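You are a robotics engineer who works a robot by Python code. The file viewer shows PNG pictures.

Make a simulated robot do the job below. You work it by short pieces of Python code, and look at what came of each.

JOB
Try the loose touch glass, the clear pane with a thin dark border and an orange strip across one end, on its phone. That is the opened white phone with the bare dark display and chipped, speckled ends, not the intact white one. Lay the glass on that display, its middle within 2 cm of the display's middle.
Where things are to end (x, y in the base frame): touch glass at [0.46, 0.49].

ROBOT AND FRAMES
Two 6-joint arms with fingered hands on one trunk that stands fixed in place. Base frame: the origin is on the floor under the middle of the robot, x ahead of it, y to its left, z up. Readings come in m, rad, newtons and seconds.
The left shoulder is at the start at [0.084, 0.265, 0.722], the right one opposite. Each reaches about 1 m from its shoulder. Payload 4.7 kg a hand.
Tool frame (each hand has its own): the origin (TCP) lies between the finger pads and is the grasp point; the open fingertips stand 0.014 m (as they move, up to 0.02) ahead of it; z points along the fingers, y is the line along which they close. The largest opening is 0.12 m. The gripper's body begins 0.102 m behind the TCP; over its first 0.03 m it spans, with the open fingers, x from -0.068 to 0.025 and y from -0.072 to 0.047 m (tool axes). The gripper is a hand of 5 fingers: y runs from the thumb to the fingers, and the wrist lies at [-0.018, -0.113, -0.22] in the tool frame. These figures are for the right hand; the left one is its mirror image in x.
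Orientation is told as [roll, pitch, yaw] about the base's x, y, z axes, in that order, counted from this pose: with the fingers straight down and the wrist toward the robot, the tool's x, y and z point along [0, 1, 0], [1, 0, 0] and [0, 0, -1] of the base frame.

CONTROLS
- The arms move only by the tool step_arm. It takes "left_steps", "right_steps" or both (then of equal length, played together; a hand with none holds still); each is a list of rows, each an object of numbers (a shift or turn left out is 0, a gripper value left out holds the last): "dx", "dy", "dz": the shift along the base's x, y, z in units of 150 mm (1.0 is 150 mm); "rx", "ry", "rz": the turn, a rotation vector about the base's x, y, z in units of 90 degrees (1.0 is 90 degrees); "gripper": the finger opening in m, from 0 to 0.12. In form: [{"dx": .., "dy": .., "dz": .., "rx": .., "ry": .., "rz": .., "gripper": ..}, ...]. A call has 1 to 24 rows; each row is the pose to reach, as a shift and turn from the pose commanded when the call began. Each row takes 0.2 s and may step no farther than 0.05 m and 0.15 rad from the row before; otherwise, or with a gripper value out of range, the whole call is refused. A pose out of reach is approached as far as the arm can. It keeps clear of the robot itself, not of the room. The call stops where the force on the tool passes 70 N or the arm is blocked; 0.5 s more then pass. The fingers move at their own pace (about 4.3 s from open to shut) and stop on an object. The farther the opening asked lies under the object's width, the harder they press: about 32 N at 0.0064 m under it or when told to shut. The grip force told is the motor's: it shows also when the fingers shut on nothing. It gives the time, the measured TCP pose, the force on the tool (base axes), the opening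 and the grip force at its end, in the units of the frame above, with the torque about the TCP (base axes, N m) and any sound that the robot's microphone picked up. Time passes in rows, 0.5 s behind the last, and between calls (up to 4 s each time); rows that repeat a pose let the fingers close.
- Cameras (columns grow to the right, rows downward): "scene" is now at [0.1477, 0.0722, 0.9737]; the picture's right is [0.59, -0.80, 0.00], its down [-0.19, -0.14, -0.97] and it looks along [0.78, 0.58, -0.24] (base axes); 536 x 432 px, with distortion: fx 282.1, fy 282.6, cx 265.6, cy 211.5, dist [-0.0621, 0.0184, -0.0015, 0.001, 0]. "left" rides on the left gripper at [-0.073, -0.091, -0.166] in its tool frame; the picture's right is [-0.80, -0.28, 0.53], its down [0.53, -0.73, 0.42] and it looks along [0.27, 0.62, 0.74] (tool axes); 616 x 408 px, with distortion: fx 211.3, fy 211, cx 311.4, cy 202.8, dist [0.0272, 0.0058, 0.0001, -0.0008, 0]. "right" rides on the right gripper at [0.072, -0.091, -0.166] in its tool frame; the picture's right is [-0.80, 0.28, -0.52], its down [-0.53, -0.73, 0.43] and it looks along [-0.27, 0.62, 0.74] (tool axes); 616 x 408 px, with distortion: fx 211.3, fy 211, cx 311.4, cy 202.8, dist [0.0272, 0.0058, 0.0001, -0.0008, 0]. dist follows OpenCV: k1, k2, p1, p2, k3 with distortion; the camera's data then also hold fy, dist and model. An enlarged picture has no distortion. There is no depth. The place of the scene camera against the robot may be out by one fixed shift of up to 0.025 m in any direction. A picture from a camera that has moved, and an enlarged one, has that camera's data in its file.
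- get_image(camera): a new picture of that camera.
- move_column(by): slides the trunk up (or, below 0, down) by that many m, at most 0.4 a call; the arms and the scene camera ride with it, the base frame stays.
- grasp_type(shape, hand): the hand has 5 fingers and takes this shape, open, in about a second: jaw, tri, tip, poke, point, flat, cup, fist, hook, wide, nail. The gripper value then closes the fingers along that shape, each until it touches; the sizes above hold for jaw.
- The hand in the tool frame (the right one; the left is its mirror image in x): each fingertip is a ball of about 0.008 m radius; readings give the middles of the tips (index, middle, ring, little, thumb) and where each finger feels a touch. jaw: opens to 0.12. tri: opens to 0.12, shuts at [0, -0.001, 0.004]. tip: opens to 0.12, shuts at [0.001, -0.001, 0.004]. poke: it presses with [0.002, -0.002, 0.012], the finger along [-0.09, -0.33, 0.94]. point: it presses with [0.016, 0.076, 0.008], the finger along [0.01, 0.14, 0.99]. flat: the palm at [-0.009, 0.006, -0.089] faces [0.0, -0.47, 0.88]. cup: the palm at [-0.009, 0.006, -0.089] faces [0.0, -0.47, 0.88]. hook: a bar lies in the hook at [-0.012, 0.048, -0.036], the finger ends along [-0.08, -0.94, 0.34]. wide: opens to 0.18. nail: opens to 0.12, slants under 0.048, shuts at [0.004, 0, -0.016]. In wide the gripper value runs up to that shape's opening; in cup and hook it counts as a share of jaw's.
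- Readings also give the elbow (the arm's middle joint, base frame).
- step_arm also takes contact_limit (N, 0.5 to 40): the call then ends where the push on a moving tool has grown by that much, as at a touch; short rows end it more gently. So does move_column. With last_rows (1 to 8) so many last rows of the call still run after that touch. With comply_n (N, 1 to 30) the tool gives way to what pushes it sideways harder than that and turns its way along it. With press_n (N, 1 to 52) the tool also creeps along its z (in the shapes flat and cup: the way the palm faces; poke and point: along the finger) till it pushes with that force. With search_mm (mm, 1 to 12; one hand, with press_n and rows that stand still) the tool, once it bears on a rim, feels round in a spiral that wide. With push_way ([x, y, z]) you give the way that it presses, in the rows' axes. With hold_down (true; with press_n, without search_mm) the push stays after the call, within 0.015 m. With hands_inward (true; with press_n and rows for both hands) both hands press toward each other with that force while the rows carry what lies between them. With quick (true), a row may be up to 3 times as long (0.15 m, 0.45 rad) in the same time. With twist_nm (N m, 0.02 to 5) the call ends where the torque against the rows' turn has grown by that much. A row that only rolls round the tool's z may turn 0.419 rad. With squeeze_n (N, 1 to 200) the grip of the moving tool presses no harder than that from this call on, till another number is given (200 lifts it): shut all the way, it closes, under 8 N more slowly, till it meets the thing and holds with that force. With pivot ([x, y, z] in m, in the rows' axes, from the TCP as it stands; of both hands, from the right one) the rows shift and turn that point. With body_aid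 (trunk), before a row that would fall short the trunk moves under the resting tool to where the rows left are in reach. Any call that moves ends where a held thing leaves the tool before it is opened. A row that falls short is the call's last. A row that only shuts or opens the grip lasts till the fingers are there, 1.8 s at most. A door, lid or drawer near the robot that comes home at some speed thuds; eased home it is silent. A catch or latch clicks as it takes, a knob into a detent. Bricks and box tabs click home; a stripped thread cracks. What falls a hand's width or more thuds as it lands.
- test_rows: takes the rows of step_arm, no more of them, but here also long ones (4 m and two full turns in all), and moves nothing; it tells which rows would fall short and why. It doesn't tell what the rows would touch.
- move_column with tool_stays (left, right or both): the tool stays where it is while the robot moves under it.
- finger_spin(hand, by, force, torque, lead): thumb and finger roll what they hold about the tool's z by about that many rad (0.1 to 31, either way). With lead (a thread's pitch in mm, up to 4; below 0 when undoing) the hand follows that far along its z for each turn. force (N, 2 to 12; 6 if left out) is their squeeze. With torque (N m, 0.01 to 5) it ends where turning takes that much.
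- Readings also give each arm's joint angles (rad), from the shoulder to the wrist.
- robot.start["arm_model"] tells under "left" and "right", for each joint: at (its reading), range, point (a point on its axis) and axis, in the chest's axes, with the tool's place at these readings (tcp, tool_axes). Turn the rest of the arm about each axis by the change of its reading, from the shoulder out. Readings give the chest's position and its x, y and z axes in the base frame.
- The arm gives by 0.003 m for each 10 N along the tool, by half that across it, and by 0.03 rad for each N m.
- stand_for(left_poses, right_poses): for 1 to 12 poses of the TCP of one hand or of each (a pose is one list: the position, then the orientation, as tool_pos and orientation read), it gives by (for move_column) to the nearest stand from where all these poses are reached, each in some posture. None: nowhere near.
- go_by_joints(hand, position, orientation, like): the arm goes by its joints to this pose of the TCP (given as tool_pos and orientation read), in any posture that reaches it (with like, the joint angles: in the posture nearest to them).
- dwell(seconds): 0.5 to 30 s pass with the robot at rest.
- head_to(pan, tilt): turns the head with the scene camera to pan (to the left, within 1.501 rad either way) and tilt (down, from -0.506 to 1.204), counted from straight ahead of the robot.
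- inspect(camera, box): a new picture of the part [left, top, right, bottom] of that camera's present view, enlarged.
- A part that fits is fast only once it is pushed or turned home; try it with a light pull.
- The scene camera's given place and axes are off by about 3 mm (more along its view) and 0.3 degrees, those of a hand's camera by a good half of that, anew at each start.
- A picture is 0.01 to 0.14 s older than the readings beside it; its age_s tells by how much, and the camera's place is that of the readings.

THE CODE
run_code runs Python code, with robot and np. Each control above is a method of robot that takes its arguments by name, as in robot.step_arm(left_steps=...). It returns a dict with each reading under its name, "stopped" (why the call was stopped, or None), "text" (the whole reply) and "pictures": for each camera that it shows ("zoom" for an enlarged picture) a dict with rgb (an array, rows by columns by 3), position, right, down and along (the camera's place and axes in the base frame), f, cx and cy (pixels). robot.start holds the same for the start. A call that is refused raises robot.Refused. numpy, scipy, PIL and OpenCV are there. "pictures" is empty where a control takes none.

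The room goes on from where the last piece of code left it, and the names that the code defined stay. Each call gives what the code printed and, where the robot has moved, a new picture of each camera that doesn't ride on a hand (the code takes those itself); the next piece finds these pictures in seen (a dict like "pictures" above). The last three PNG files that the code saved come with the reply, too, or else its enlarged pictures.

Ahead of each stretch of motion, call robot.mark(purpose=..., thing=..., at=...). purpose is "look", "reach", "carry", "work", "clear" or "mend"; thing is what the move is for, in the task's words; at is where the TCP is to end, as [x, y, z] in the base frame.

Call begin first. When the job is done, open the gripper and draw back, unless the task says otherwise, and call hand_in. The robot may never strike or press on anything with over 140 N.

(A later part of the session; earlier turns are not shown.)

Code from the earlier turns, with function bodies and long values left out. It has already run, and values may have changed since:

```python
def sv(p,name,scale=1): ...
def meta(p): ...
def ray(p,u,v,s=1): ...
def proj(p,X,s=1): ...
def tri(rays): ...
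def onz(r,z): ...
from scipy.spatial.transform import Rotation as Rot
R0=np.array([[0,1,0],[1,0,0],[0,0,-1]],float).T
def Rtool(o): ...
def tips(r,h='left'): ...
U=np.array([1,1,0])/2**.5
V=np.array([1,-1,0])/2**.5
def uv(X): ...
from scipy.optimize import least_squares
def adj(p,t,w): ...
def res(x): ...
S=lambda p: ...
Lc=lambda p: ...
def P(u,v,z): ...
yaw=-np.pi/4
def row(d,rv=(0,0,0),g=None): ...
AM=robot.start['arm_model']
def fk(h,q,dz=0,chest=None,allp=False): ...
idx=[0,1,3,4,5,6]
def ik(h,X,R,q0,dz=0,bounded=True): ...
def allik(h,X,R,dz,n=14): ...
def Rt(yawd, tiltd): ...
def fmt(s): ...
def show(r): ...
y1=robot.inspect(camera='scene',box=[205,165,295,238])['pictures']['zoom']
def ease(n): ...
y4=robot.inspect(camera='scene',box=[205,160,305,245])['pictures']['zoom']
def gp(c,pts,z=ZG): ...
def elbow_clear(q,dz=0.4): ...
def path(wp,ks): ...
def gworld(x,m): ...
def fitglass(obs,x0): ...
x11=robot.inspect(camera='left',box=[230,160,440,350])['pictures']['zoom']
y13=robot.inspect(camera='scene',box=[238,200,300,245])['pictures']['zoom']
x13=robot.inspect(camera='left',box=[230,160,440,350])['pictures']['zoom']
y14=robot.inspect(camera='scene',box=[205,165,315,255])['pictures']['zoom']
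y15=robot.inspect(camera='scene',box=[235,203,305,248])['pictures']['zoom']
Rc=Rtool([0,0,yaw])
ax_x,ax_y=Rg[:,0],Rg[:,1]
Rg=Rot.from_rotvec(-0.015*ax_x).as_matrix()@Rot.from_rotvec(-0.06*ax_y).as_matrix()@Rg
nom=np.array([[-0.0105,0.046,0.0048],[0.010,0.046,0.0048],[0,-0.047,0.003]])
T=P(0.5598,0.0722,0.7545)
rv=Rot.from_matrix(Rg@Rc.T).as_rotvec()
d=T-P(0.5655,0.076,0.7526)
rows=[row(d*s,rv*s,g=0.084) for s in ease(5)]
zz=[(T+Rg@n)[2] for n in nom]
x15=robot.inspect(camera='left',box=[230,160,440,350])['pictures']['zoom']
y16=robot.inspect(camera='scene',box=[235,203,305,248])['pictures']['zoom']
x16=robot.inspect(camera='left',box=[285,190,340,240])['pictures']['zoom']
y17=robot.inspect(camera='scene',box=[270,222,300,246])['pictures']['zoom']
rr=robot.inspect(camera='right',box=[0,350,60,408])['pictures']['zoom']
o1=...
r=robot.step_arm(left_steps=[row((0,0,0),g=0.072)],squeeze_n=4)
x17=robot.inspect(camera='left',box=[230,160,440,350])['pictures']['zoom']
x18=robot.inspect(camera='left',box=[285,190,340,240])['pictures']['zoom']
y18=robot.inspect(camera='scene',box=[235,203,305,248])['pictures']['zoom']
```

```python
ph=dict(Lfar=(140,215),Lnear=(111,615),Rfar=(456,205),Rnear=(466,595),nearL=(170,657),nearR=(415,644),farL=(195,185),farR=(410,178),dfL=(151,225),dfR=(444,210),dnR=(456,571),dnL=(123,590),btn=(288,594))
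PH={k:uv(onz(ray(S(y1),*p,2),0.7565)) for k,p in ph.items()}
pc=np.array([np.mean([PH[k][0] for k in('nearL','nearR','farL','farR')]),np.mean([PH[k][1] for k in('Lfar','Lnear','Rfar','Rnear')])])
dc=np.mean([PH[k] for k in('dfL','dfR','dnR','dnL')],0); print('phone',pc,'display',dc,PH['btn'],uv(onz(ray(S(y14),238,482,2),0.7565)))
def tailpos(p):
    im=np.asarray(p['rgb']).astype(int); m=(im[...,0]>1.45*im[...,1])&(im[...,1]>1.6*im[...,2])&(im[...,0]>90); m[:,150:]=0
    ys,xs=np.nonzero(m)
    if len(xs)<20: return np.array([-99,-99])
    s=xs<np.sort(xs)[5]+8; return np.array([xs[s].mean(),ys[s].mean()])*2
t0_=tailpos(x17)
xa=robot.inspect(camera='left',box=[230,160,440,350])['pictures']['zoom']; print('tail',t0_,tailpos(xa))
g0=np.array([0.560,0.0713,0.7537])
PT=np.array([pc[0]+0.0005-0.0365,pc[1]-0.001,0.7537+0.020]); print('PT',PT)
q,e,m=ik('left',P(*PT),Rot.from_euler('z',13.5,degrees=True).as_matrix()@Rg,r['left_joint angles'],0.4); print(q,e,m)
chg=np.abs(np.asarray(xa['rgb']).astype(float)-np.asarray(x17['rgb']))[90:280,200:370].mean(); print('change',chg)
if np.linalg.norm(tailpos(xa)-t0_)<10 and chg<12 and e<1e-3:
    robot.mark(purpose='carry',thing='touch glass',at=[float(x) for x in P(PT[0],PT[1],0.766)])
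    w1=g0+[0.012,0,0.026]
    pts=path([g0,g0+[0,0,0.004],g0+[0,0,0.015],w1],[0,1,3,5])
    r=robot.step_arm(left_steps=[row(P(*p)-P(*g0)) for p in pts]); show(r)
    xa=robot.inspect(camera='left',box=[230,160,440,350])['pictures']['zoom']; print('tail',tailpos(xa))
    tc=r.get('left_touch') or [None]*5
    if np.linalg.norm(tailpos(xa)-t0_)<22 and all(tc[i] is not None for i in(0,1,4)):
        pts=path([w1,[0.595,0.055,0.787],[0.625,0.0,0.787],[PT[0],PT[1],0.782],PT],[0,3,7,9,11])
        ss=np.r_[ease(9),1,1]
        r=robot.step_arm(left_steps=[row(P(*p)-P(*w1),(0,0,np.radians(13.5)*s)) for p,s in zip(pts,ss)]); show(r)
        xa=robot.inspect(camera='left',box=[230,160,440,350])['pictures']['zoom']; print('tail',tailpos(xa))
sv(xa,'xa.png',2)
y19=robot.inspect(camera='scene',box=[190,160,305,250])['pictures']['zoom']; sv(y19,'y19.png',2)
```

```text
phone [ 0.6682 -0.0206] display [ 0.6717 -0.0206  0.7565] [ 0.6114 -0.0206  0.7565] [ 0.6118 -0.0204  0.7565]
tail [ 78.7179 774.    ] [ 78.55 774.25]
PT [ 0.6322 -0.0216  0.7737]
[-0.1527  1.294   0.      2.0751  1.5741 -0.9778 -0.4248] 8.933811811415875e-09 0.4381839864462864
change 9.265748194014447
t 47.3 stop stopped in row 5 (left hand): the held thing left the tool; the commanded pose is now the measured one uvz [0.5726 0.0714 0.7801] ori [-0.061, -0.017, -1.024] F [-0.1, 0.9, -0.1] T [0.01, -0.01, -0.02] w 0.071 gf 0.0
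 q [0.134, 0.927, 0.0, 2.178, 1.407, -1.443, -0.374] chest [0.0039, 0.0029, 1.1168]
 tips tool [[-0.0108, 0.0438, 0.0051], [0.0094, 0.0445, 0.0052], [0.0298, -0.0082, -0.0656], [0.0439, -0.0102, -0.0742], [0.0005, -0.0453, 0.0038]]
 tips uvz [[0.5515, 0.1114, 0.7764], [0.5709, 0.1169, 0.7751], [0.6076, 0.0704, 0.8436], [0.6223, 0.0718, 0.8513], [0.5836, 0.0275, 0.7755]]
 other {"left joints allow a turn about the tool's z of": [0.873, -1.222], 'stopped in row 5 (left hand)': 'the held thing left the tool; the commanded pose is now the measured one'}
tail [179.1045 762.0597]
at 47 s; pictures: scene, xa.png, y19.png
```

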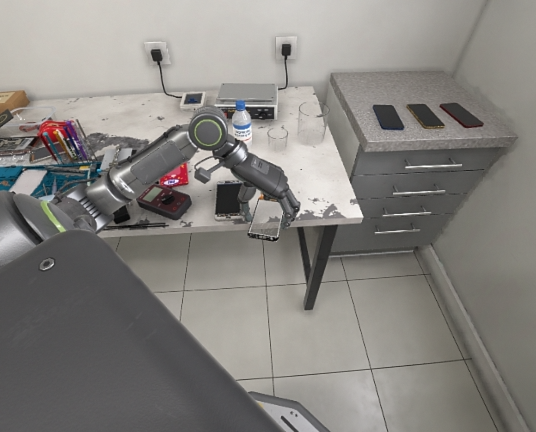

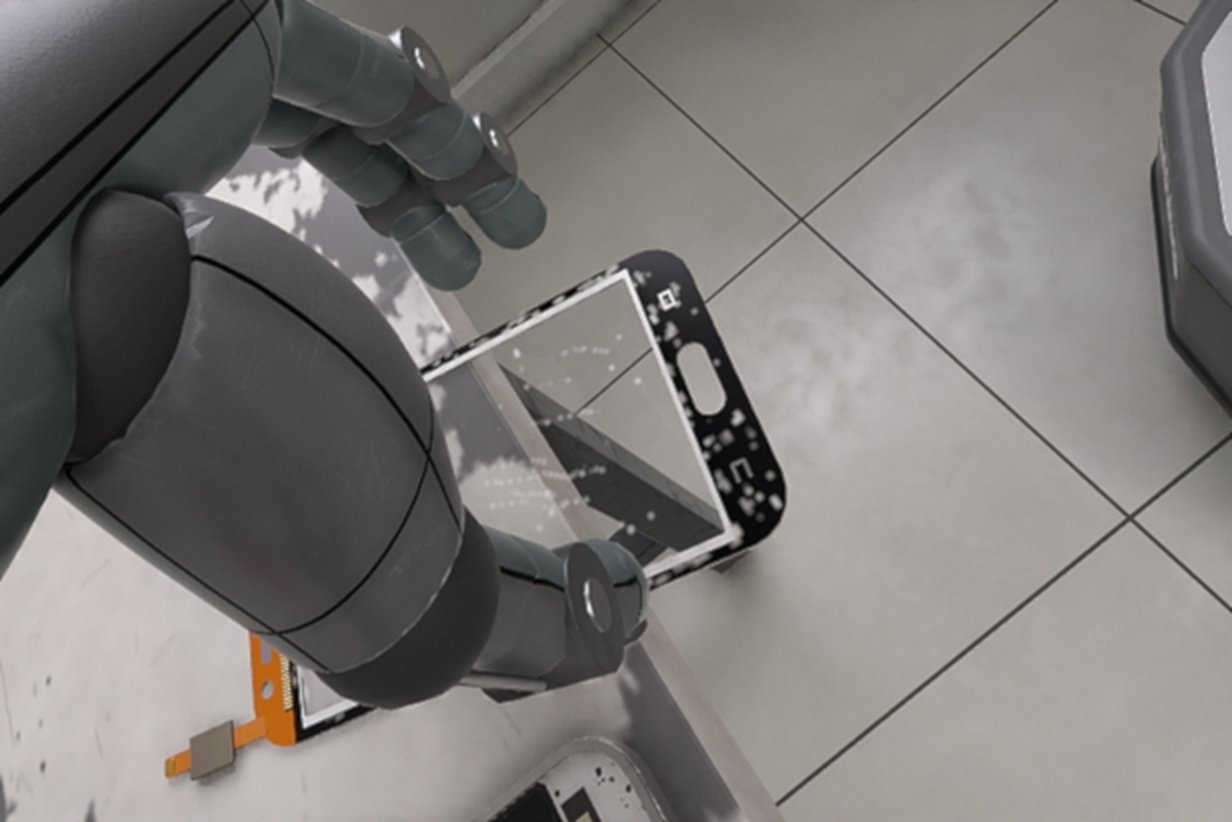

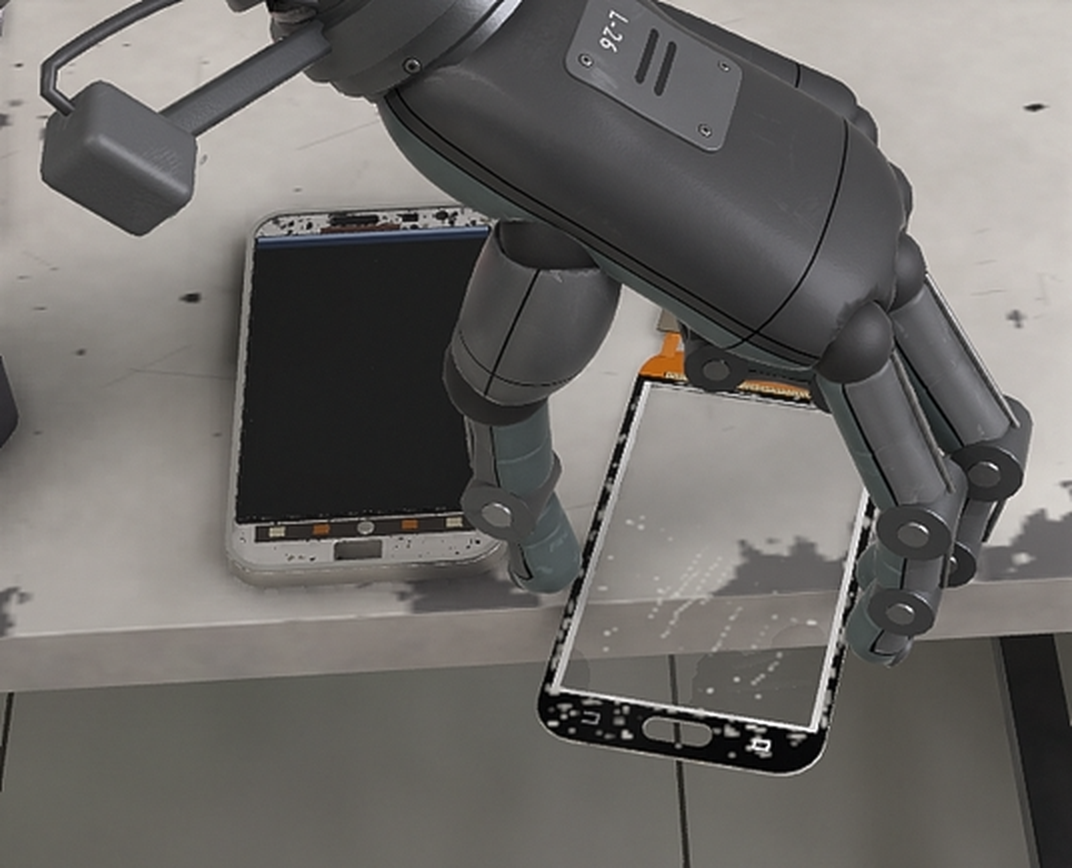

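```python
xb=robot.inspect(camera='left',box=[230,160,440,350])['pictures']['zoom']; sv(xb,'xb.png',2)
y20=robot.inspect(camera='scene',box=[190,160,305,250])['pictures']['zoom']; sv(y20,'y20.png',2)
o1=(xa,dict(nR=(626,268),nL=(737,537),fL=(304,729),icon=(667,299),icon2=(740,470),btn=(701,378),tail=(165,767),chip=(212,749),hole=(267,689),oL=(296,744)))
o2=(S(y19),dict(nR=(815,730),nL=(551,689),fL=(646,380),icon=(761,746),icon2=(591,718),btn=(677,731)))
xg=fitglass([o1],[0.61,0.075,0.76,0,0,0.2]); gp(*o1,z=0.751); gp(*o2,z=0.750)
```

```text
centre [0.606  0.0775 0.7524] roll,pitch,yaw(uv frame) deg [-0.4785 -0.0456 15.4309] rms mm 0.33
   nL [0.5472 0.0219 0.7526]
   nR [0.527  0.0951 0.752 ]
   fL [0.6851 0.0599 0.7528]
   fR [0.6648 0.1332 0.7521]
   nR [0.5422 0.0974 0.751 ]
   nL [0.5605 0.0292 0.751 ]
   fL [0.6709 0.0587 0.751 ]
   icon [0.5394 0.0827 0.751 ]
   icon2 [0.5513 0.0394 0.751 ]
   btn [0.5452 0.0612 0.751 ]
   tail [0.7117 0.075  0.751 ]
   chip [0.697  0.0703 0.751 ]
   hole [0.6774 0.073  0.751 ]
   oL [0.6741 0.0572 0.751 ]
   nR [0.5407 0.0959 0.75  ]
   nL [0.5583 0.0283 0.75  ]
   fL [0.668  0.0585 0.75  ]
   icon [0.5366 0.0817 0.75  ]
   icon2 [0.5483 0.0385 0.75  ]
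   btn [0.5427 0.0604 0.75  ]
at 47 s; pictures: xb.png, y20.png
```

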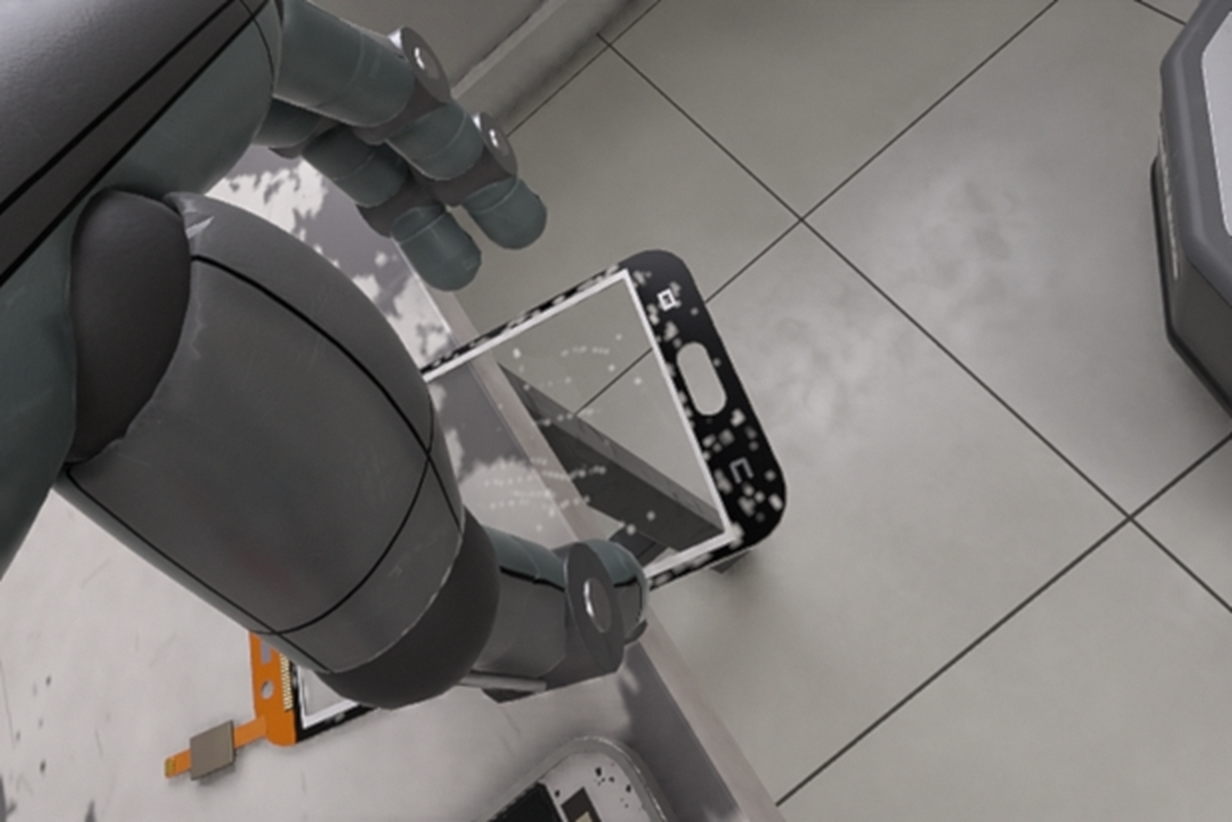

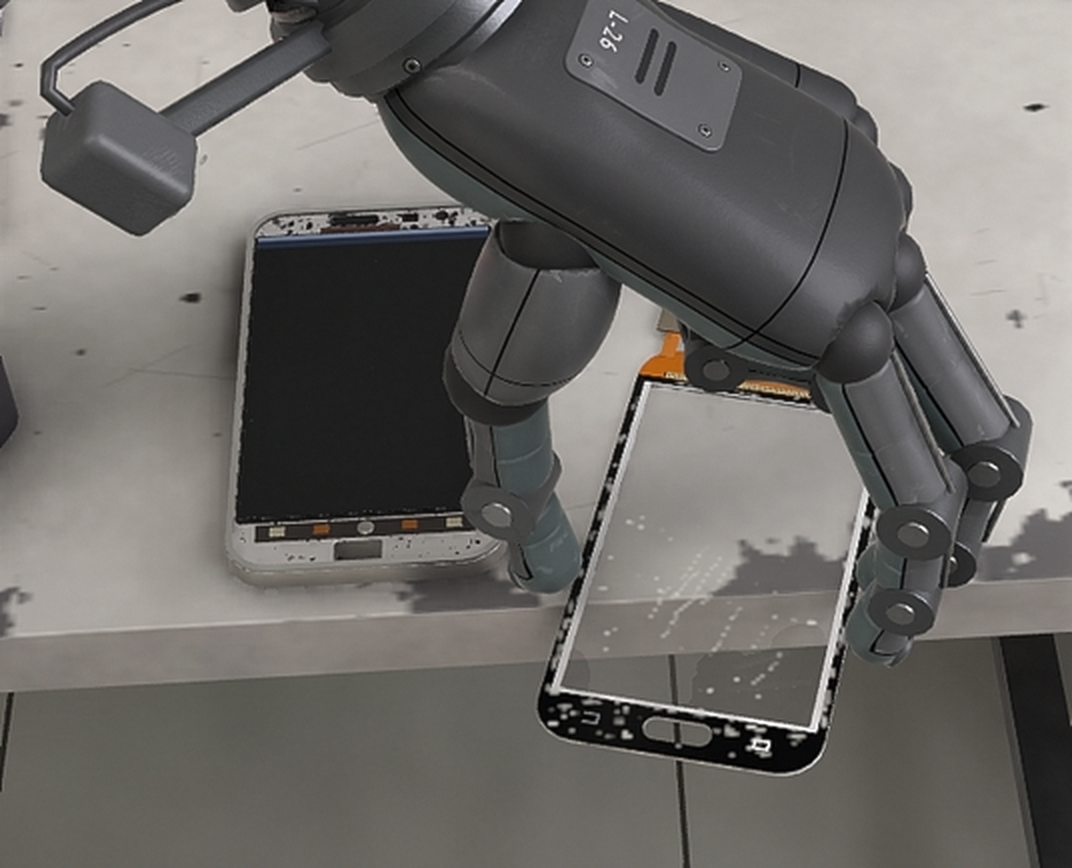

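```python
def intool(c,px,tcp,ori,xplane):
    o,d=ray(c,*px,2); R=Rtool(ori); o=R.T@(o-tcp); d=R.T@d
    return o+d*(xplane-o[0])/d[0]
sets=[(0.0987,S(y15),P(0.5646,0.0757,0.753),[0.001,-0.003,-0.782],dict(tIP=((115,475),-0.0125),iDIP=((900,507),-0.0205),iPIP=((889,395),-0.0215),mPIP=((984,263),-0.001),mDIP=((948,403),0.0))),
(0.072,S(y18),P(0.5601,0.0713,0.7535),[-0.061,-0.013,-1.024],dict(tIP=((133,424),-0.0125),iDIP=((798,591),-0.0205),iPIP=((815,467),-0.0215),mPIP=((930,366),-0.001),mDIP=((865,503),0.0))),
(0.060,S(y13),P(0.5664,0.0728,0.7520),[0.001,-0.003,-0.782],dict(tIP=((137,527),-0.0125),iDIP=((847,577),-0.0205),iPIP=((888,452),-0.0215),mPIP=((969,315),-0.001))),
(0.034,S(y4),P(0.6748,0.0743,0.7734),[-0.003,-0.001,-0.79],dict(tIP=((484,294),-0.0125),iDIP=((777,332),-0.0205),iPIP=((812,251),-0.0215),mPIP=((859,189),-0.001)))]
for w,c,tcp,ori,d in sets:
    print(w,{k:np.round(intool(c,p,tcp,ori,x)[1:],4).tolist() for k,(p,x) in d.items()})
sets=[(0.0987,x13,P(0.5646,0.0757,0.753),[0.001,-0.003,-0.782],dict(tIP=((611,658),-0.0088),iDIP=((483,109),-0.0168),iPIP=((415,50),-0.0178))),
(0.072,x17,P(0.5601,0.0713,0.7535),[-0.061,-0.013,-1.024],dict(tIP=((595,610),-0.0088),iDIP=((496,140),-0.0168),iPIP=((424,59),-0.0178))),
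(0.060,x11,P(0.5664,0.0728,0.7517),[0.001,-0.003,-0.782],dict(tIP=((588,587),-0.0088),iDIP=((500,152),-0.0168),iPIP=((429,67),-0.0178)))]
for w,c,tcp,ori,d in sets:
    print('hand',w,{k:np.round(intool(c,p,tcp,ori,x)[1:],4).tolist() for k,(p,x) in d.items()})
# horizontal pinch reachability
for h in ('left','right'):
  for ysign in (1,-1):
    for az in (-45,0,45,90,135):
        zt=np.array([np.cos(np.radians(az)),np.sin(np.radians(az)),0]); yt=np.array([0,0,ysign]); R_=np.c_[np.cross(yt,zt),yt,zt]
        a=allik(h,P(0.56,0.07,0.75),R_,0.4,10); b=allik(h,P(0.565,-0.02,0.76),R_,0.4,10)
        if a and b: print(h,ysign,az,fmt(a),' -> ',fmt(b))
```

```text
0.0987 {'tIP': [-0.0613, -0.0237], 'iDIP': [0.0589, -0.0149], 'iPIP': [0.0551, -0.044], 'mPIP': [0.0719, -0.049], 'mDIP': [0.0693, -0.0141]}
0.072 {'tIP': [-0.0526, -0.0227], 'iDIP': [0.0521, -0.0135], 'iPIP': [0.0533, -0.0431], 'mPIP': [0.0679, -0.0458], 'mDIP': [0.0601, -0.0121]}
0.06 {'tIP': [-0.0504, -0.0228], 'iDIP': [0.0462, -0.013], 'iPIP': [0.05, -0.0413], 'mPIP': [0.0634, -0.0442]}
0.034 {'tIP': [-0.0389, -0.0225], 'iDIP': [0.0342, -0.0125], 'iPIP': [0.0418, -0.0408], 'mPIP': [0.0555, -0.0418]}
hand 0.0987 {'tIP': [-0.0613, -0.0268], 'iDIP': [0.0596, -0.0164], 'iPIP': [0.0562, -0.0454]}
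hand 0.072 {'tIP': [-0.052, -0.0257], 'iDIP': [0.0541, -0.0142], 'iPIP': [0.0603, -0.0415]}
hand 0.06 {'tIP': [-0.052, -0.0267], 'iDIP': [0.0454, -0.0156], 'iPIP': [0.0541, -0.0411]}
left 1 -45 [-0.24  0.5   1.53 -0.19  1.23  0.91] m0.78  ->  [-0.35  0.65  1.51 -0.04  1.35  0.87] m0.65
left 1 0 [-0.44  0.17  1.82  0.09  0.82  0.12] m0.57  ->  [-0.55  0.35  1.84  0.28  0.93  0.09] m0.60
left 1 45 [-0.36 -0.24  1.77 -2.75 -0.99  2.37] m0.11 | [-0.36 -0.24  1.77  0.39  0.99 -0.77] m0.16  ->  [-0.49 -0.09  1.89  0.54  0.98 -0.76] m0.31 | [-0.49 -0.09  1.89 -2.6  -0.98  2.38] m0.26
left 1 90 [ 0.02 -0.28  1.42  0.65  1.68 -1.5 ] m0.13 | [ 0.02 -0.28  1.42 -2.49 -1.68  1.64] m0.13  ->  [-0.15 -0.2   1.65 -2.42 -1.56  1.66] m0.20 | [-0.15 -0.2   1.65  0.73  1.56 -1.48] m0.20
left -1 -45 [-0.36  0.87  2.22 -1.87  0.83 -0.56] m0.29 | [-0.36  0.87  2.22  1.27 -0.83  2.58] m0.29  ->  [-0.62  1.18  2.18 -1.46  0.48 -0.9 ] m0.33 | [-0.62  1.18  2.18  1.68 -0.48  2.25] m0.33
left -1 90 [ 0.18 -0.36  1.94  1.78  1.8   1.1 ] m0.04 | [ 0.18 -0.36  1.94 -1.36 -1.8  -2.04] m0.04  ->  [ 0.05 -0.25  2.17  1.88  1.82  0.97] m0.15 | [ 0.05 -0.25  2.17 -1.26 -1.82 -2.17] m0.15
at 47 s; pictures: none, as the robot has not moved
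```

```python
for p in [(622,122),(737,122)]: print('ring joints',intool(S(y4),p,P(0.6748,0.0743,0.7734),[-0.003,-0.001,-0.79],0.021))
def Rh(azd,pitchd=0):
    zt=np.array([np.cos(np.radians(azd)),np.sin(np.radians(azd)),0]); yt=np.array([0,0,1.]); R_=np.c_[np.cross(yt,zt),yt,zt]
    return R_@Rot.from_euler('x',-pitchd,degrees=True).as_matrix()   # pitch>0: fingers point upward
print(Rh(30,3)[:,2])
gc=np.array([0.5427,0.0604])+0.0633*np.array([np.cos(np.radians(15.3)),np.sin(np.radians(15.3))]); gd=np.array([np.cos(np.radians(15.3)),np.sin(np.radians(15.3))]); print(gc)
GP=P(*(gc-0.053*gd-[0,0.001]),0.7525); PRE=P(*(gc-0.115*gd-[0,0.001]),0.7525); RG=Rh(29.7,2)
PLC=P(0.568,-0.0216,0.760); RP=Rh(45,2); PU=P(0.583,-0.0216,0.79)
qs=[-0.4,0,0,1.8,0.3,0.9,-0.5]
for X,R_ in ((PRE,RG),(GP,RG),(PLC,RP),(PLC-0.04*U,RP),(PU,RP)):
    q,e,m=ik('left',X,R_,qs,0.4); pts=fk('left',q,0.4,allp=True)[2]; print(np.round(q,2),round(e,4),round(m,2),'elbow',pts[3],'wrist',pts[5])
def ori(R_): return [float(x) for x in Rot.from_matrix(R_@R0.T).as_euler('xyz')]
print(robot.stand_for(left_poses=[[float(x) for x in X]+ori(R_) for X,R_ in ((PRE,RG),(GP,RG),(PLC,RP),(PLC-0.04*U,RP),(PU,RP))])['text'])
qa=np.array(r['left_joint angles']); qb=ik('left',PRE,RG,qs,0.4)[0]
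for s in np.linspace(0,1,11):
    X,R_,pts=fk('left',qa+(qb-qa)*s,0.4,allp=True); print(round(s,1),uv(X),'z',uv(R_[:,2]),'elbow',uv(pts[3]),'wrist',uv(pts[5]))
```

```text
ring joints [ 0.021  -0.0023 -0.0479]
ring joints [ 0.021   0.0267 -0.0463]
[0.8648 0.4993 0.0523]
[0.6038 0.0771]
[-0.57 -0.23  0.    1.86  0.11  0.97 -0.33] 0.0 0.17 elbow [-0.1151  0.1562  0.7456] wrist [0.1842 0.2246 0.6314]
[-0.44 -0.12  0.    1.82  0.27  0.91 -0.45] 0.0 0.28 elbow [-0.0743  0.208   0.7181] wrist [0.2381 0.2553 0.6314]
[-0.47 -0.07  0.    1.86  0.53  1.02 -0.75] 0.0 0.33 elbow [-0.0921  0.2273  0.7223] wrist [0.2209 0.2767 0.6389]
[-0.55 -0.16  0.    1.89  0.41  1.04 -0.66] 0.0 0.24 elbow [-0.1133  0.185   0.7376] wrist [0.1926 0.2485 0.6389]
[-0.46 -0.04  0.    1.95  0.6   0.94 -0.82] 0.0 0.36 elbow [-0.0886  0.2398  0.7199] wrist [0.2315 0.2873 0.6689]
by: 0.2
0.0 [0.5678 0.0712 0.7836] z [-0.0612  0.0002 -0.9982] elbow [ 0.5349 -0.3211  0.8694] wrist [ 0.6254 -0.0349  1.0006]
0.1 [0.5773 0.1219 0.7603] z [-0.0533  0.2243 -0.9731] elbow [ 0.4964 -0.3166  0.8272] wrist [ 0.6152 -0.0362  0.9481]
0.2 [0.5927 0.1573 0.7439] z [ 0.0109  0.4156 -0.9095] elbow [ 0.4519 -0.3116  0.7906] wrist [ 0.5982 -0.0384  0.8967]
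0.3 [0.6103 0.1759 0.7321] z [ 0.1236  0.5581 -0.8206] elbow [ 0.4023 -0.3056  0.7603] wrist [ 0.5748 -0.0411  0.8476]
0.4 [0.6253 0.1779 0.7234] z [ 0.2703  0.6427 -0.7169] elbow [ 0.349  -0.298   0.7369] wrist [ 0.5453 -0.0438  0.8016]
0.5 [0.6332 0.1658 0.7174] z [ 0.433   0.6681 -0.6051] elbow [ 0.2933 -0.2881  0.7209] wrist [ 0.5104 -0.0459  0.7598]
0.6 [0.6304 0.1434 0.7148] z [ 0.5932  0.6401 -0.4884] elbow [ 0.2367 -0.2756  0.7122] wrist [ 0.471  -0.0469  0.7227]
0.7 [0.6148 0.1156 0.7165] z [ 0.7351  0.5703 -0.3667] elbow [ 0.1805 -0.26    0.7109] wrist [ 0.4279 -0.0461  0.6911]
0.8 [0.5858 0.0872 0.7232] z [ 0.8475  0.4739 -0.2392] elbow [ 0.1263 -0.2409  0.7164] wrist [ 0.3824 -0.0431  0.6653]
0.9 [0.5444 0.0628 0.7353] z [ 0.9243  0.3669 -0.1051] elbow [ 0.0754 -0.2182  0.7282] wrist [ 0.3357 -0.0374  0.6454]
1.0 [0.4928 0.0458 0.7525] z [0.964  0.2637 0.0349] elbow [ 0.029  -0.1919  0.7456] wrist [ 0.2891 -0.0285  0.6314]
at 47 s; pictures: scene
```

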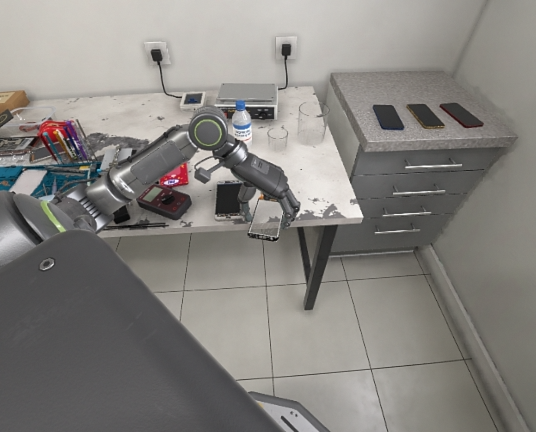

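```python
for az in (-15,-10,-5,0,5,10,15,20):
    RG=Rh(az,2); RP=Rh(az+15.3,2); PRE=GP-0.055*RG[:,2]*[1,1,0]
    L=((PRE,RG),(GP,RG),(PLC,RP),(PLC-0.045*RP[:,2],RP),(PU,RP))
    out=[robot.stand_for(left_poses=[[float(x) for x in X]+ori(R_)])['text'] for X,R_ in L]
    print(az,out,[np.round(fk('left',ik('left',X,R_,qs,0.4)[0],0.4,allp=True)[2][3][:2],3).tolist() for X,R_ in L])
```

```text
-15 ['by: 0.0', 'by: 0.0', 'by: 0.0', 'by: 0.0', 'by: 0.0'] [[-0.123, 0.397], [-0.079, 0.388], [-0.132, 0.398], [-0.167, 0.392], [-0.13, 0.421]]
-10 ['by: 0.0', 'by: 0.0', 'by: 0.0', 'by: 0.0', 'by: 0.0'] [[-0.131, 0.373], [-0.085, 0.37], [-0.134, 0.378], [-0.17, 0.368], [-0.133, 0.401]]
-5 ['by: 0.0', 'by: 0.0', 'by: 0.0', 'by: 0.0', 'by: 0.0'] [[-0.137, 0.348], [-0.09, 0.35], [-0.135, 0.358], [-0.171, 0.342], [-0.134, 0.38]]
0 ['by: 0.0', 'by: 0.0', 'by: 0.0', 'by: 0.0', 'by: 0.0'] [[-0.14, 0.321], [-0.093, 0.329], [-0.134, 0.338], [-0.169, 0.317], [-0.132, 0.358]]
5 ['by: 0.0', 'by: 0.0', 'by: 0.0', 'by: 0.0', 'by: 0.0'] [[-0.141, 0.293], [-0.094, 0.308], [-0.131, 0.317], [-0.165, 0.291], [-0.129, 0.336]]
10 ['by: 0.0', 'by: 0.0', 'by: 0.0', 'by: 0.0', 'by: 0.0'] [[-0.139, 0.265], [-0.094, 0.287], [-0.126, 0.297], [-0.159, 0.265], [-0.124, 0.315]]
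15 ['by: 0.0', 'by: 0.0', 'by: 0.0', 'by: 0.0', 'by: 0.0'] [[-0.135, 0.237], [-0.091, 0.266], [-0.12, 0.277], [-0.15, 0.241], [-0.118, 0.294]]
20 ['by: 0.1', 'by: 0.0', 'by: 0.0', 'by: 0.0', 'by: 0.0'] [[-0.129, 0.21], [-0.087, 0.245], [-0.112, 0.259], [-0.14, 0.218], [-0.109, 0.274]]
at 47 s; pictures: scene
```

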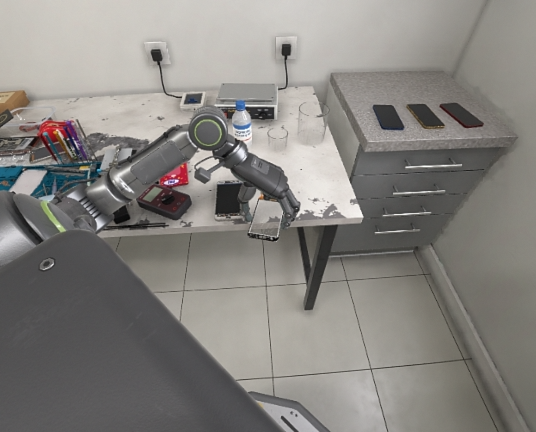

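```python
AZ=12; RG=Rh(AZ,2); gd3=gd[0]*U+gd[1]*V
PRE=GP-0.062*gd3
cur=np.array(r['left_tool_pos']); Rcur=Rtool(r['left_orientation'])
qa=np.array(r['left_joint angles']); Xa,Ra=fk('left',qa,0.4); off=cur-Xa; Roff=Rcur@Ra.T; print(off,Rot.from_matrix(Roff).as_rotvec())
qb=ik('left',PRE-off,Roff.T@RG,qs,0.4)[0]; print(qb)
hp=np.array([[-0.01,0.045,0.016],[0.012,0.045,0.016],[0,-0.05,0.015],[0.012,0.075,-0.045],[-0.073,-0.091,-0.166],[0.068,0.04,-0.1],[0.068,-0.07,-0.13],[0,-0.079,-0.07]])
def bez(c,s): return (1-s)**3*qa+3*s*(1-s)**2*c[0]+3*s*s*(1-s)*c[1]+s**3*qb
def clr(p,u0=0.522,z0=0.757):
    p=uv(p); a=u0-p[0]; b=p[2]-z0
    return np.hypot(a,b) if a>0 and b>0 else max(a,b)
rg=np.array(AM['left']['range']); SS=np.linspace(0,1,21)
def cost(x,verbose=False):
    c=np.zeros((2,7)); c[:,idx]=x.reshape(2,6); o=[]; prev=None
    for s in SS:
        q=bez(c,s); X,R_,pts=fk('left',q,0.4,allp=True); X=X+off
        need=min(0.035,0.006+0.2*s,0.012+0.15*(1-s))
        cs=[clr(X+R_@h) for h in hp]; o+=[30*max(0,need-k) for k in cs]
        ce=[clr(pts[i]+off,0.587,0.76) for i in (3,4,5)]; o+=[30*max(0,0.11-k) for k in ce]
        o+=list(5*np.maximum(0,q-rg[:,1]+0.08)[idx])+list(5*np.maximum(0,rg[:,0]+0.08-q)[idx])+[10*max(0,0.245-pts[3][1])]
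        if prev: o+=list(3*(X-prev[0]))+list(0.5*Rot.from_matrix(R_@prev[1].T).as_rotvec())+list(0.15*(q-prev[2]))
        prev=(X,R_,q)
        if verbose: print(round(s,2),np.round(q[idx],2),uv(X).round(3),'z',uv(R_[:,2]).round(2),'clr %.3f %.3f'%(min(cs),min(ce)))
    return np.array(o)
sol=least_squares(cost,np.r_[(qa+(qb-qa)/3)[idx],(qa+2*(qb-qa)/3)[idx]],max_nfev=60); cost(sol.x,True)
c=np.zeros((2,7)); c[:,idx]=sol.x.reshape(2,6)
N=22; tt=np.arange(1,N+1)/N; ss=0.6*tt+0.4*tt*tt*(3-2*tt)
rows=[];prev=(cur,Rcur);mx=[0,0]
for s in ss:
    X,R_=fk('left',bez(c,s),0.4); X=X+off; R_=Roff@R_
    mx=np.maximum(mx,[np.linalg.norm(X-prev[0]),Rot.from_matrix(R_@prev[1].T).magnitude()]); prev=(X,R_)
    rows.append(row(X-cur,Rot.from_matrix(R_@Rcur.T).as_rotvec(),g=0.03))
print(mx); print(robot.test_rows(left_steps=rows)['text'])
```

```text
[ 0.0036  0.0032 -0.0035] [-0.0028  0.0001 -0.0003]
[-0.5972 -0.0585  0.      1.8948  0.0082  0.9244 -0.0142]
0.0 [ 0.13  0.93  2.18  1.41 -1.44 -0.37] [0.573 0.071 0.78 ] z [-0.06  0.   -1.  ] clr 0.007 0.116
0.05 [ 0.05  1.05  2.22  1.46 -1.21 -0.37] [0.575 0.067 0.799] z [-0.04  0.11 -0.99] clr 0.021 0.153
0.1 [-0.03  1.14  2.26  1.47 -1.01 -0.35] [0.574 0.065 0.812] z [-0.02  0.2  -0.98] clr 0.030 0.185
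0.15 [-0.11  1.2   2.3   1.44 -0.82 -0.31] [0.571 0.066 0.82 ] z [ 0.    0.28 -0.96] clr 0.035 0.205
0.2 [-0.19  1.23  2.34  1.39 -0.66 -0.25] [0.566 0.067 0.825] z [ 0.02  0.36 -0.93] clr 0.036 0.211
0.25 [-0.27  1.23  2.37  1.3  -0.52 -0.19] [0.559 0.067 0.829] z [ 0.04  0.44 -0.9 ] clr 0.036 0.211
0.3 [-0.34  1.21  2.39  1.19 -0.39 -0.12] [0.551 0.067 0.831] z [ 0.06  0.52 -0.85] clr 0.035 0.203
0.35 [-0.42  1.16  2.41  1.06 -0.27 -0.04] [0.543 0.064 0.834] z [ 0.09  0.6  -0.8 ] clr 0.035 0.190
0.4 [-0.48  1.1   2.43  0.93 -0.17  0.04] [0.534 0.06  0.837] z [ 0.12  0.67 -0.74] clr 0.035 0.180
0.45 [-0.54  1.03  2.43  0.78 -0.08  0.11] [0.526 0.054 0.84 ] z [ 0.16  0.73 -0.67] clr 0.036 0.174
0.5 [-0.6   0.94  2.43  0.63  0.    0.19] [0.518 0.046 0.842] z [ 0.22  0.77 -0.6 ] clr 0.037 0.172
0.55 [-0.64  0.84  2.43  0.48  0.08  0.25] [0.511 0.038 0.841] z [ 0.27  0.8  -0.53] clr 0.038 0.176
0.6 [-0.68  0.73  2.41  0.34  0.16  0.3 ] [0.504 0.03  0.839] z [ 0.34  0.82 -0.47] clr 0.038 0.183
0.65 [-0.71  0.62  2.38  0.2   0.23  0.34] [0.498 0.023 0.833] z [ 0.41  0.82 -0.41] clr 0.037 0.194
0.7 [-0.73  0.5   2.35  0.09  0.31  0.37] [0.492 0.018 0.824] z [ 0.47  0.8  -0.36] clr 0.035 0.207
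0.75 [-0.74  0.39  2.3  -0.    0.39  0.37] [0.487 0.017 0.812] z [ 0.54  0.79 -0.31] clr 0.035 0.221
0.8 [-0.74  0.28  2.25 -0.07  0.48  0.35] [0.483 0.02  0.799] z [ 0.6   0.76 -0.26] clr 0.037 0.236
0.85 [-0.73  0.18  2.18 -0.11  0.57  0.31] [0.48  0.026 0.785] z [ 0.65  0.73 -0.2 ] clr 0.037 0.248
0.9 [-0.7   0.09  2.1  -0.11  0.68  0.23] [0.48  0.034 0.773] z [ 0.71  0.69 -0.13] clr 0.034 0.257
0.95 [-0.65  0.01  2.   -0.07  0.79  0.13] [0.484 0.042 0.762] z [ 0.77  0.64 -0.05] clr 0.028 0.263
1.0 [-0.6  -0.06  1.89  0.01  0.92 -0.01] [0.493 0.046 0.753] z [0.84 0.54 0.04] clr 0.015 0.265
[0.0136 0.117 ]
every row is in reach
left fingertips at the last pose, as now bent (base frame): [[0.387, 0.306, 0.797], [0.382, 0.326, 0.798], [0.31, 0.331, 0.742], [0.3, 0.342, 0.74], [0.386, 0.317, 0.708]]
at 47 s; pictures: scene
```

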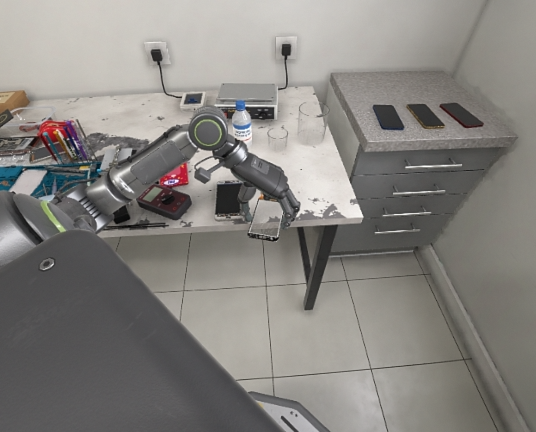

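```python
robot.mark(purpose='reach',thing='touch glass',at=[float(x) for x in GP])
r=robot.step_arm(left_steps=rows,squeeze_n=15); show(r); print(Rtool(r['left_orientation']).T, uv(PRE))
l3=robot.get_image(camera='left')['pictures']['left']; sv(l3,'l3.png',2)
xc=robot.inspect(camera='left',box=[260,160,400,300])['pictures']['zoom']; sv(xc,'xc.png',2)
y21=robot.inspect(camera='scene',box=[195,170,315,275])['pictures']['zoom']; sv(y21,'y21.png',2)
```

```text
t 52.3 stop None uvz [0.4903 0.0467 0.752 ] ori [3.091, -1.539, -2.881] F [-0.1, -0.5, -0.1] T [-0.02, -0.04, -0.02] w 0.0316 gf 0.1
 q [-0.592, -0.058, 0.0, 1.89, 0.009, 0.927, -0.016] chest [0.0028, 0.0015, 1.1163]
 tips tool [[-0.0104, 0.0227, 0.0046], [0.0098, 0.0226, 0.0044], [0.0304, -0.0091, -0.0662], [0.0439, -0.0102, -0.0742], [0.0, -0.0248, 0.003]]
 tips uvz [[0.4879, 0.0575, 0.7748], [0.4987, 0.0405, 0.7747], [0.4516, -0.0147, 0.7409], [0.4523, -0.0304, 0.7395], [0.4935, 0.0487, 0.7273]]
 other {"left joints allow a turn about the tool's z of": [2.269, 0.0]}
[[-0.2085  0.978   0.0016]
 [-0.0307 -0.0082  0.9995]
 [ 0.9775  0.2083  0.0318]] [0.4928 0.0458 0.7525]
at 52 s; pictures: scene, l3.png, xc.png, y21.png
```

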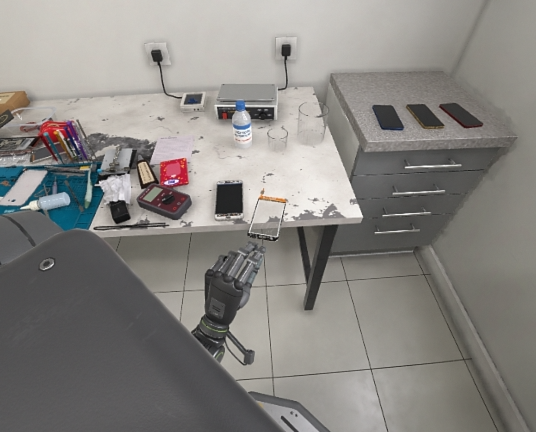

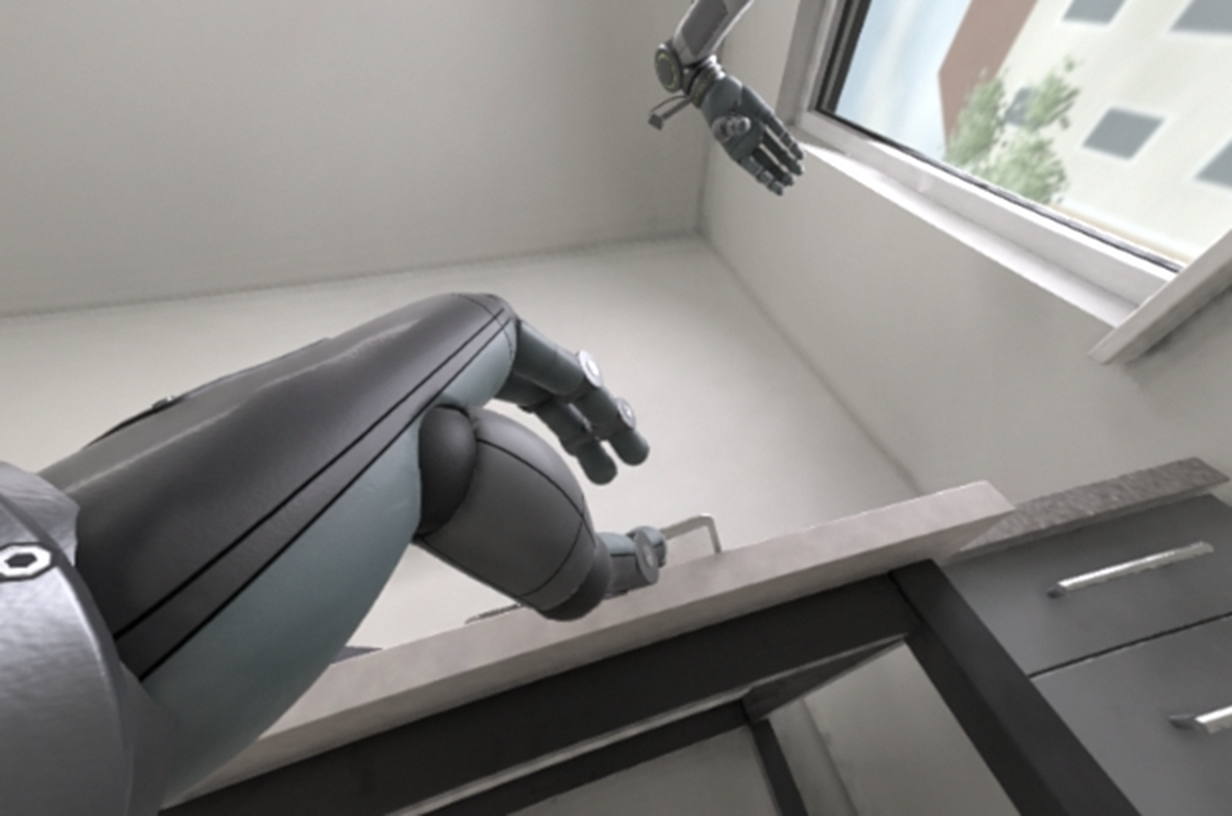

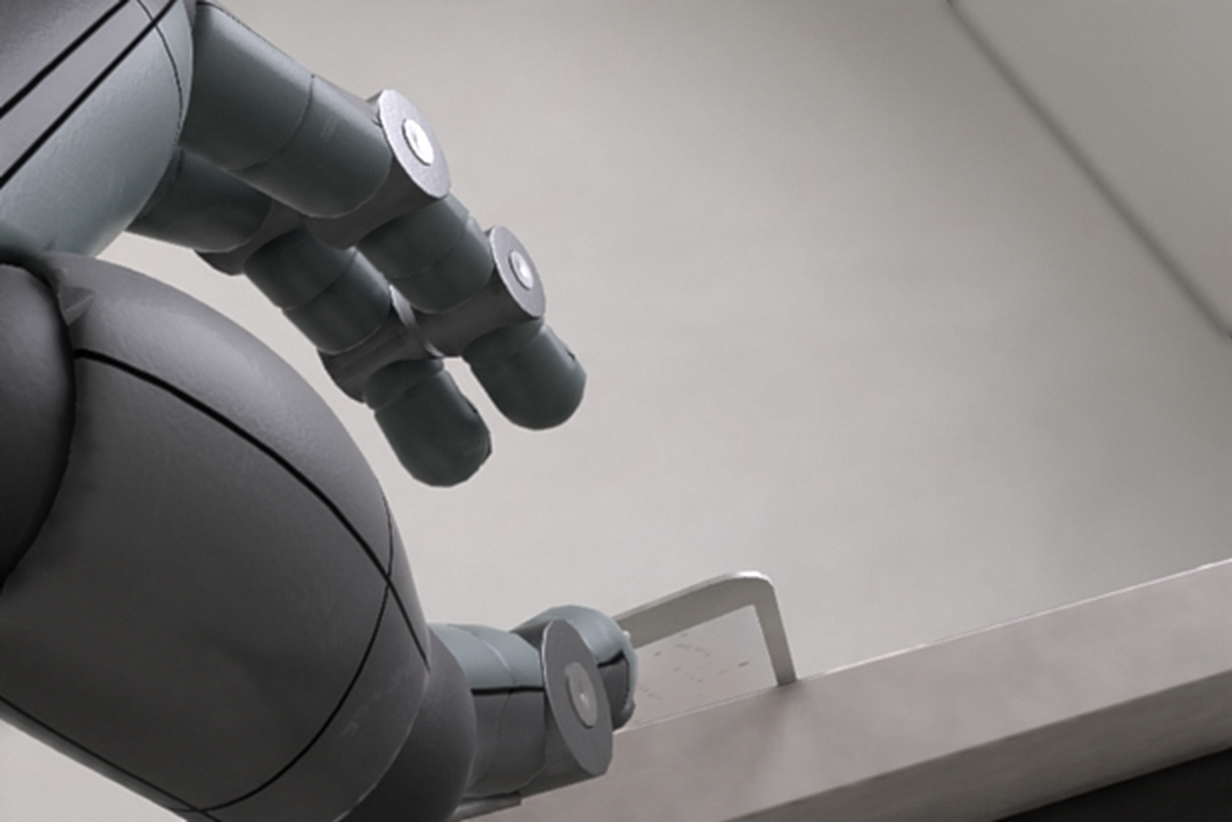

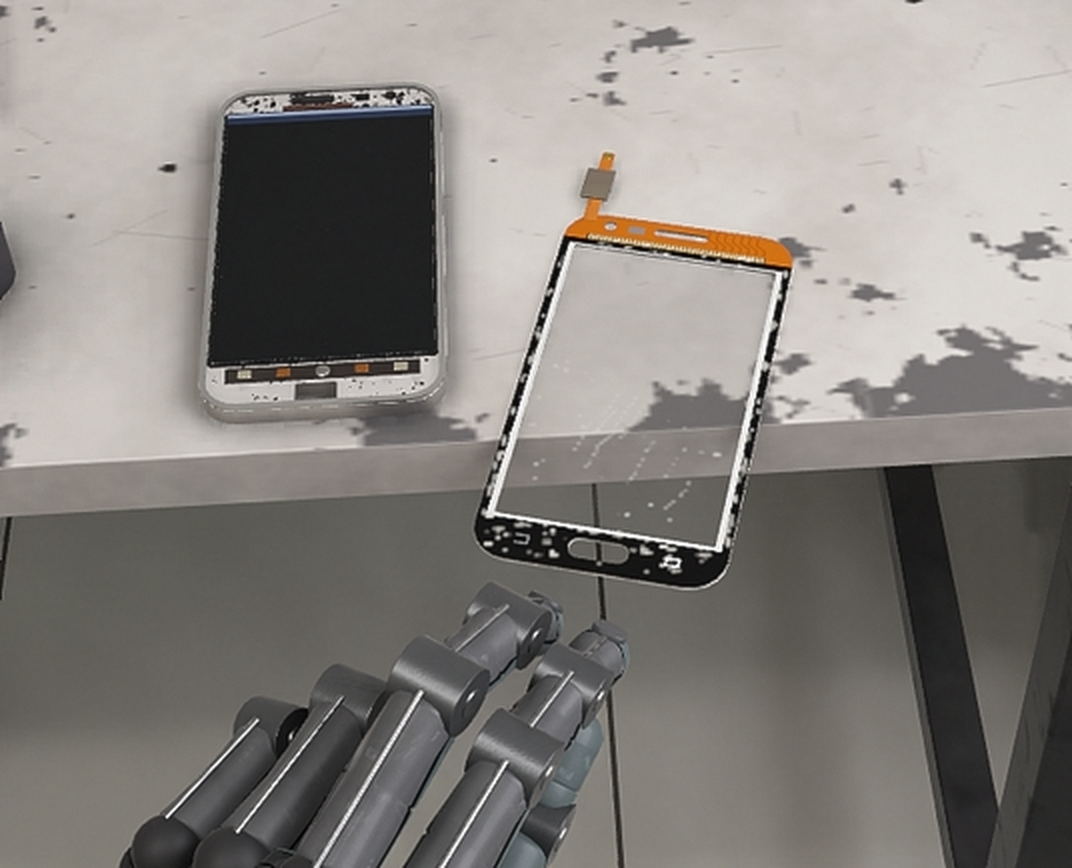

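```python
for X in tips(r)[[0,1,4]]: print(proj(S(y21),X,2),proj(xc,X,2))
o2=(S(y21),dict(nR=(724,551),nL=(485,514),fL=(572,240),fR=(783,272),icon=(672,563),btn=(598,550))); gp(*o2,z=0.7505)
print('corner from below',uv(onz(ray(xc,755,604,2),0.7503)),'edge',uv(onz(ray(xc,797,681,2),0.75)))
cur=np.array(r['left_tool_pos']); d=GP-(cur+PRE)/2; d[2]=0
rows=[row(d*s,g=0.03 if k<4 else 0.018) for k,s in enumerate(ease(8))]
print(robot.test_rows(left_steps=rows)['text'])
r=robot.step_arm(left_steps=rows); show(r)
xd=robot.inspect(camera='left',box=[260,170,400,290])['pictures']['zoom']; sv(xd,'xd.png',2)
y22=robot.inspect(camera='scene',box=[195,170,315,275])['pictures']['zoom']; sv(y22,'y22.png',2)
```

```text
[598.5293 661.9372] [553.6806 378.7995]
[533.3605 631.9157] [458.5993 437.4194]
[568.3981 739.8527] [588.1405 666.9349]
   nR [0.5398 0.0968 0.7505]
   nL [0.5579 0.0277 0.7505]
   fL [0.6679 0.0587 0.7505]
   fR [0.6491 0.1259 0.7505]
   icon [0.5366 0.0813 0.7505]
   btn [0.5426 0.0602 0.7505]
corner from below [0.5422 0.0921 0.7503] edge [0.5888 0.1091 0.75  ]
every row is in reach
left fingertips at the last pose, as now bent (base frame): [[0.442, 0.339, 0.776], [0.436, 0.358, 0.776], [0.365, 0.363, 0.741], [0.354, 0.374, 0.74], [0.439, 0.348, 0.728]]
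t 54.5 stop None uvz [0.5539 0.0611 0.7529] ori [3.071, -1.54, -2.864] F [-0.9, 0.8, 0.1] T [0.01, 0.02, 0.01] w 0.0196 gf 0.2
 q [-0.463, 0.049, 0.0, 1.84, 0.157, 0.857, -0.108] chest [0.0031, 0.0016, 1.1163]
 tips tool [[-0.0107, 0.0172, 0.0037], [0.0098, 0.0168, 0.0037], [0.0283, -0.0091, -0.0663], [0.0433, -0.01, -0.0734], [0.0, -0.0179, 0.0033]]
 tips uvz [[0.5507, 0.0718, 0.7702], [0.5619, 0.0547, 0.7698], [0.5142, 0.0013, 0.7418], [0.5165, -0.0151, 0.7407], [0.5572, 0.0632, 0.7351]]
 other {"left joints allow a turn about the tool's z of": [1.571, -0.524]}
at 55 s; pictures: scene, xd.png, y22.png
```

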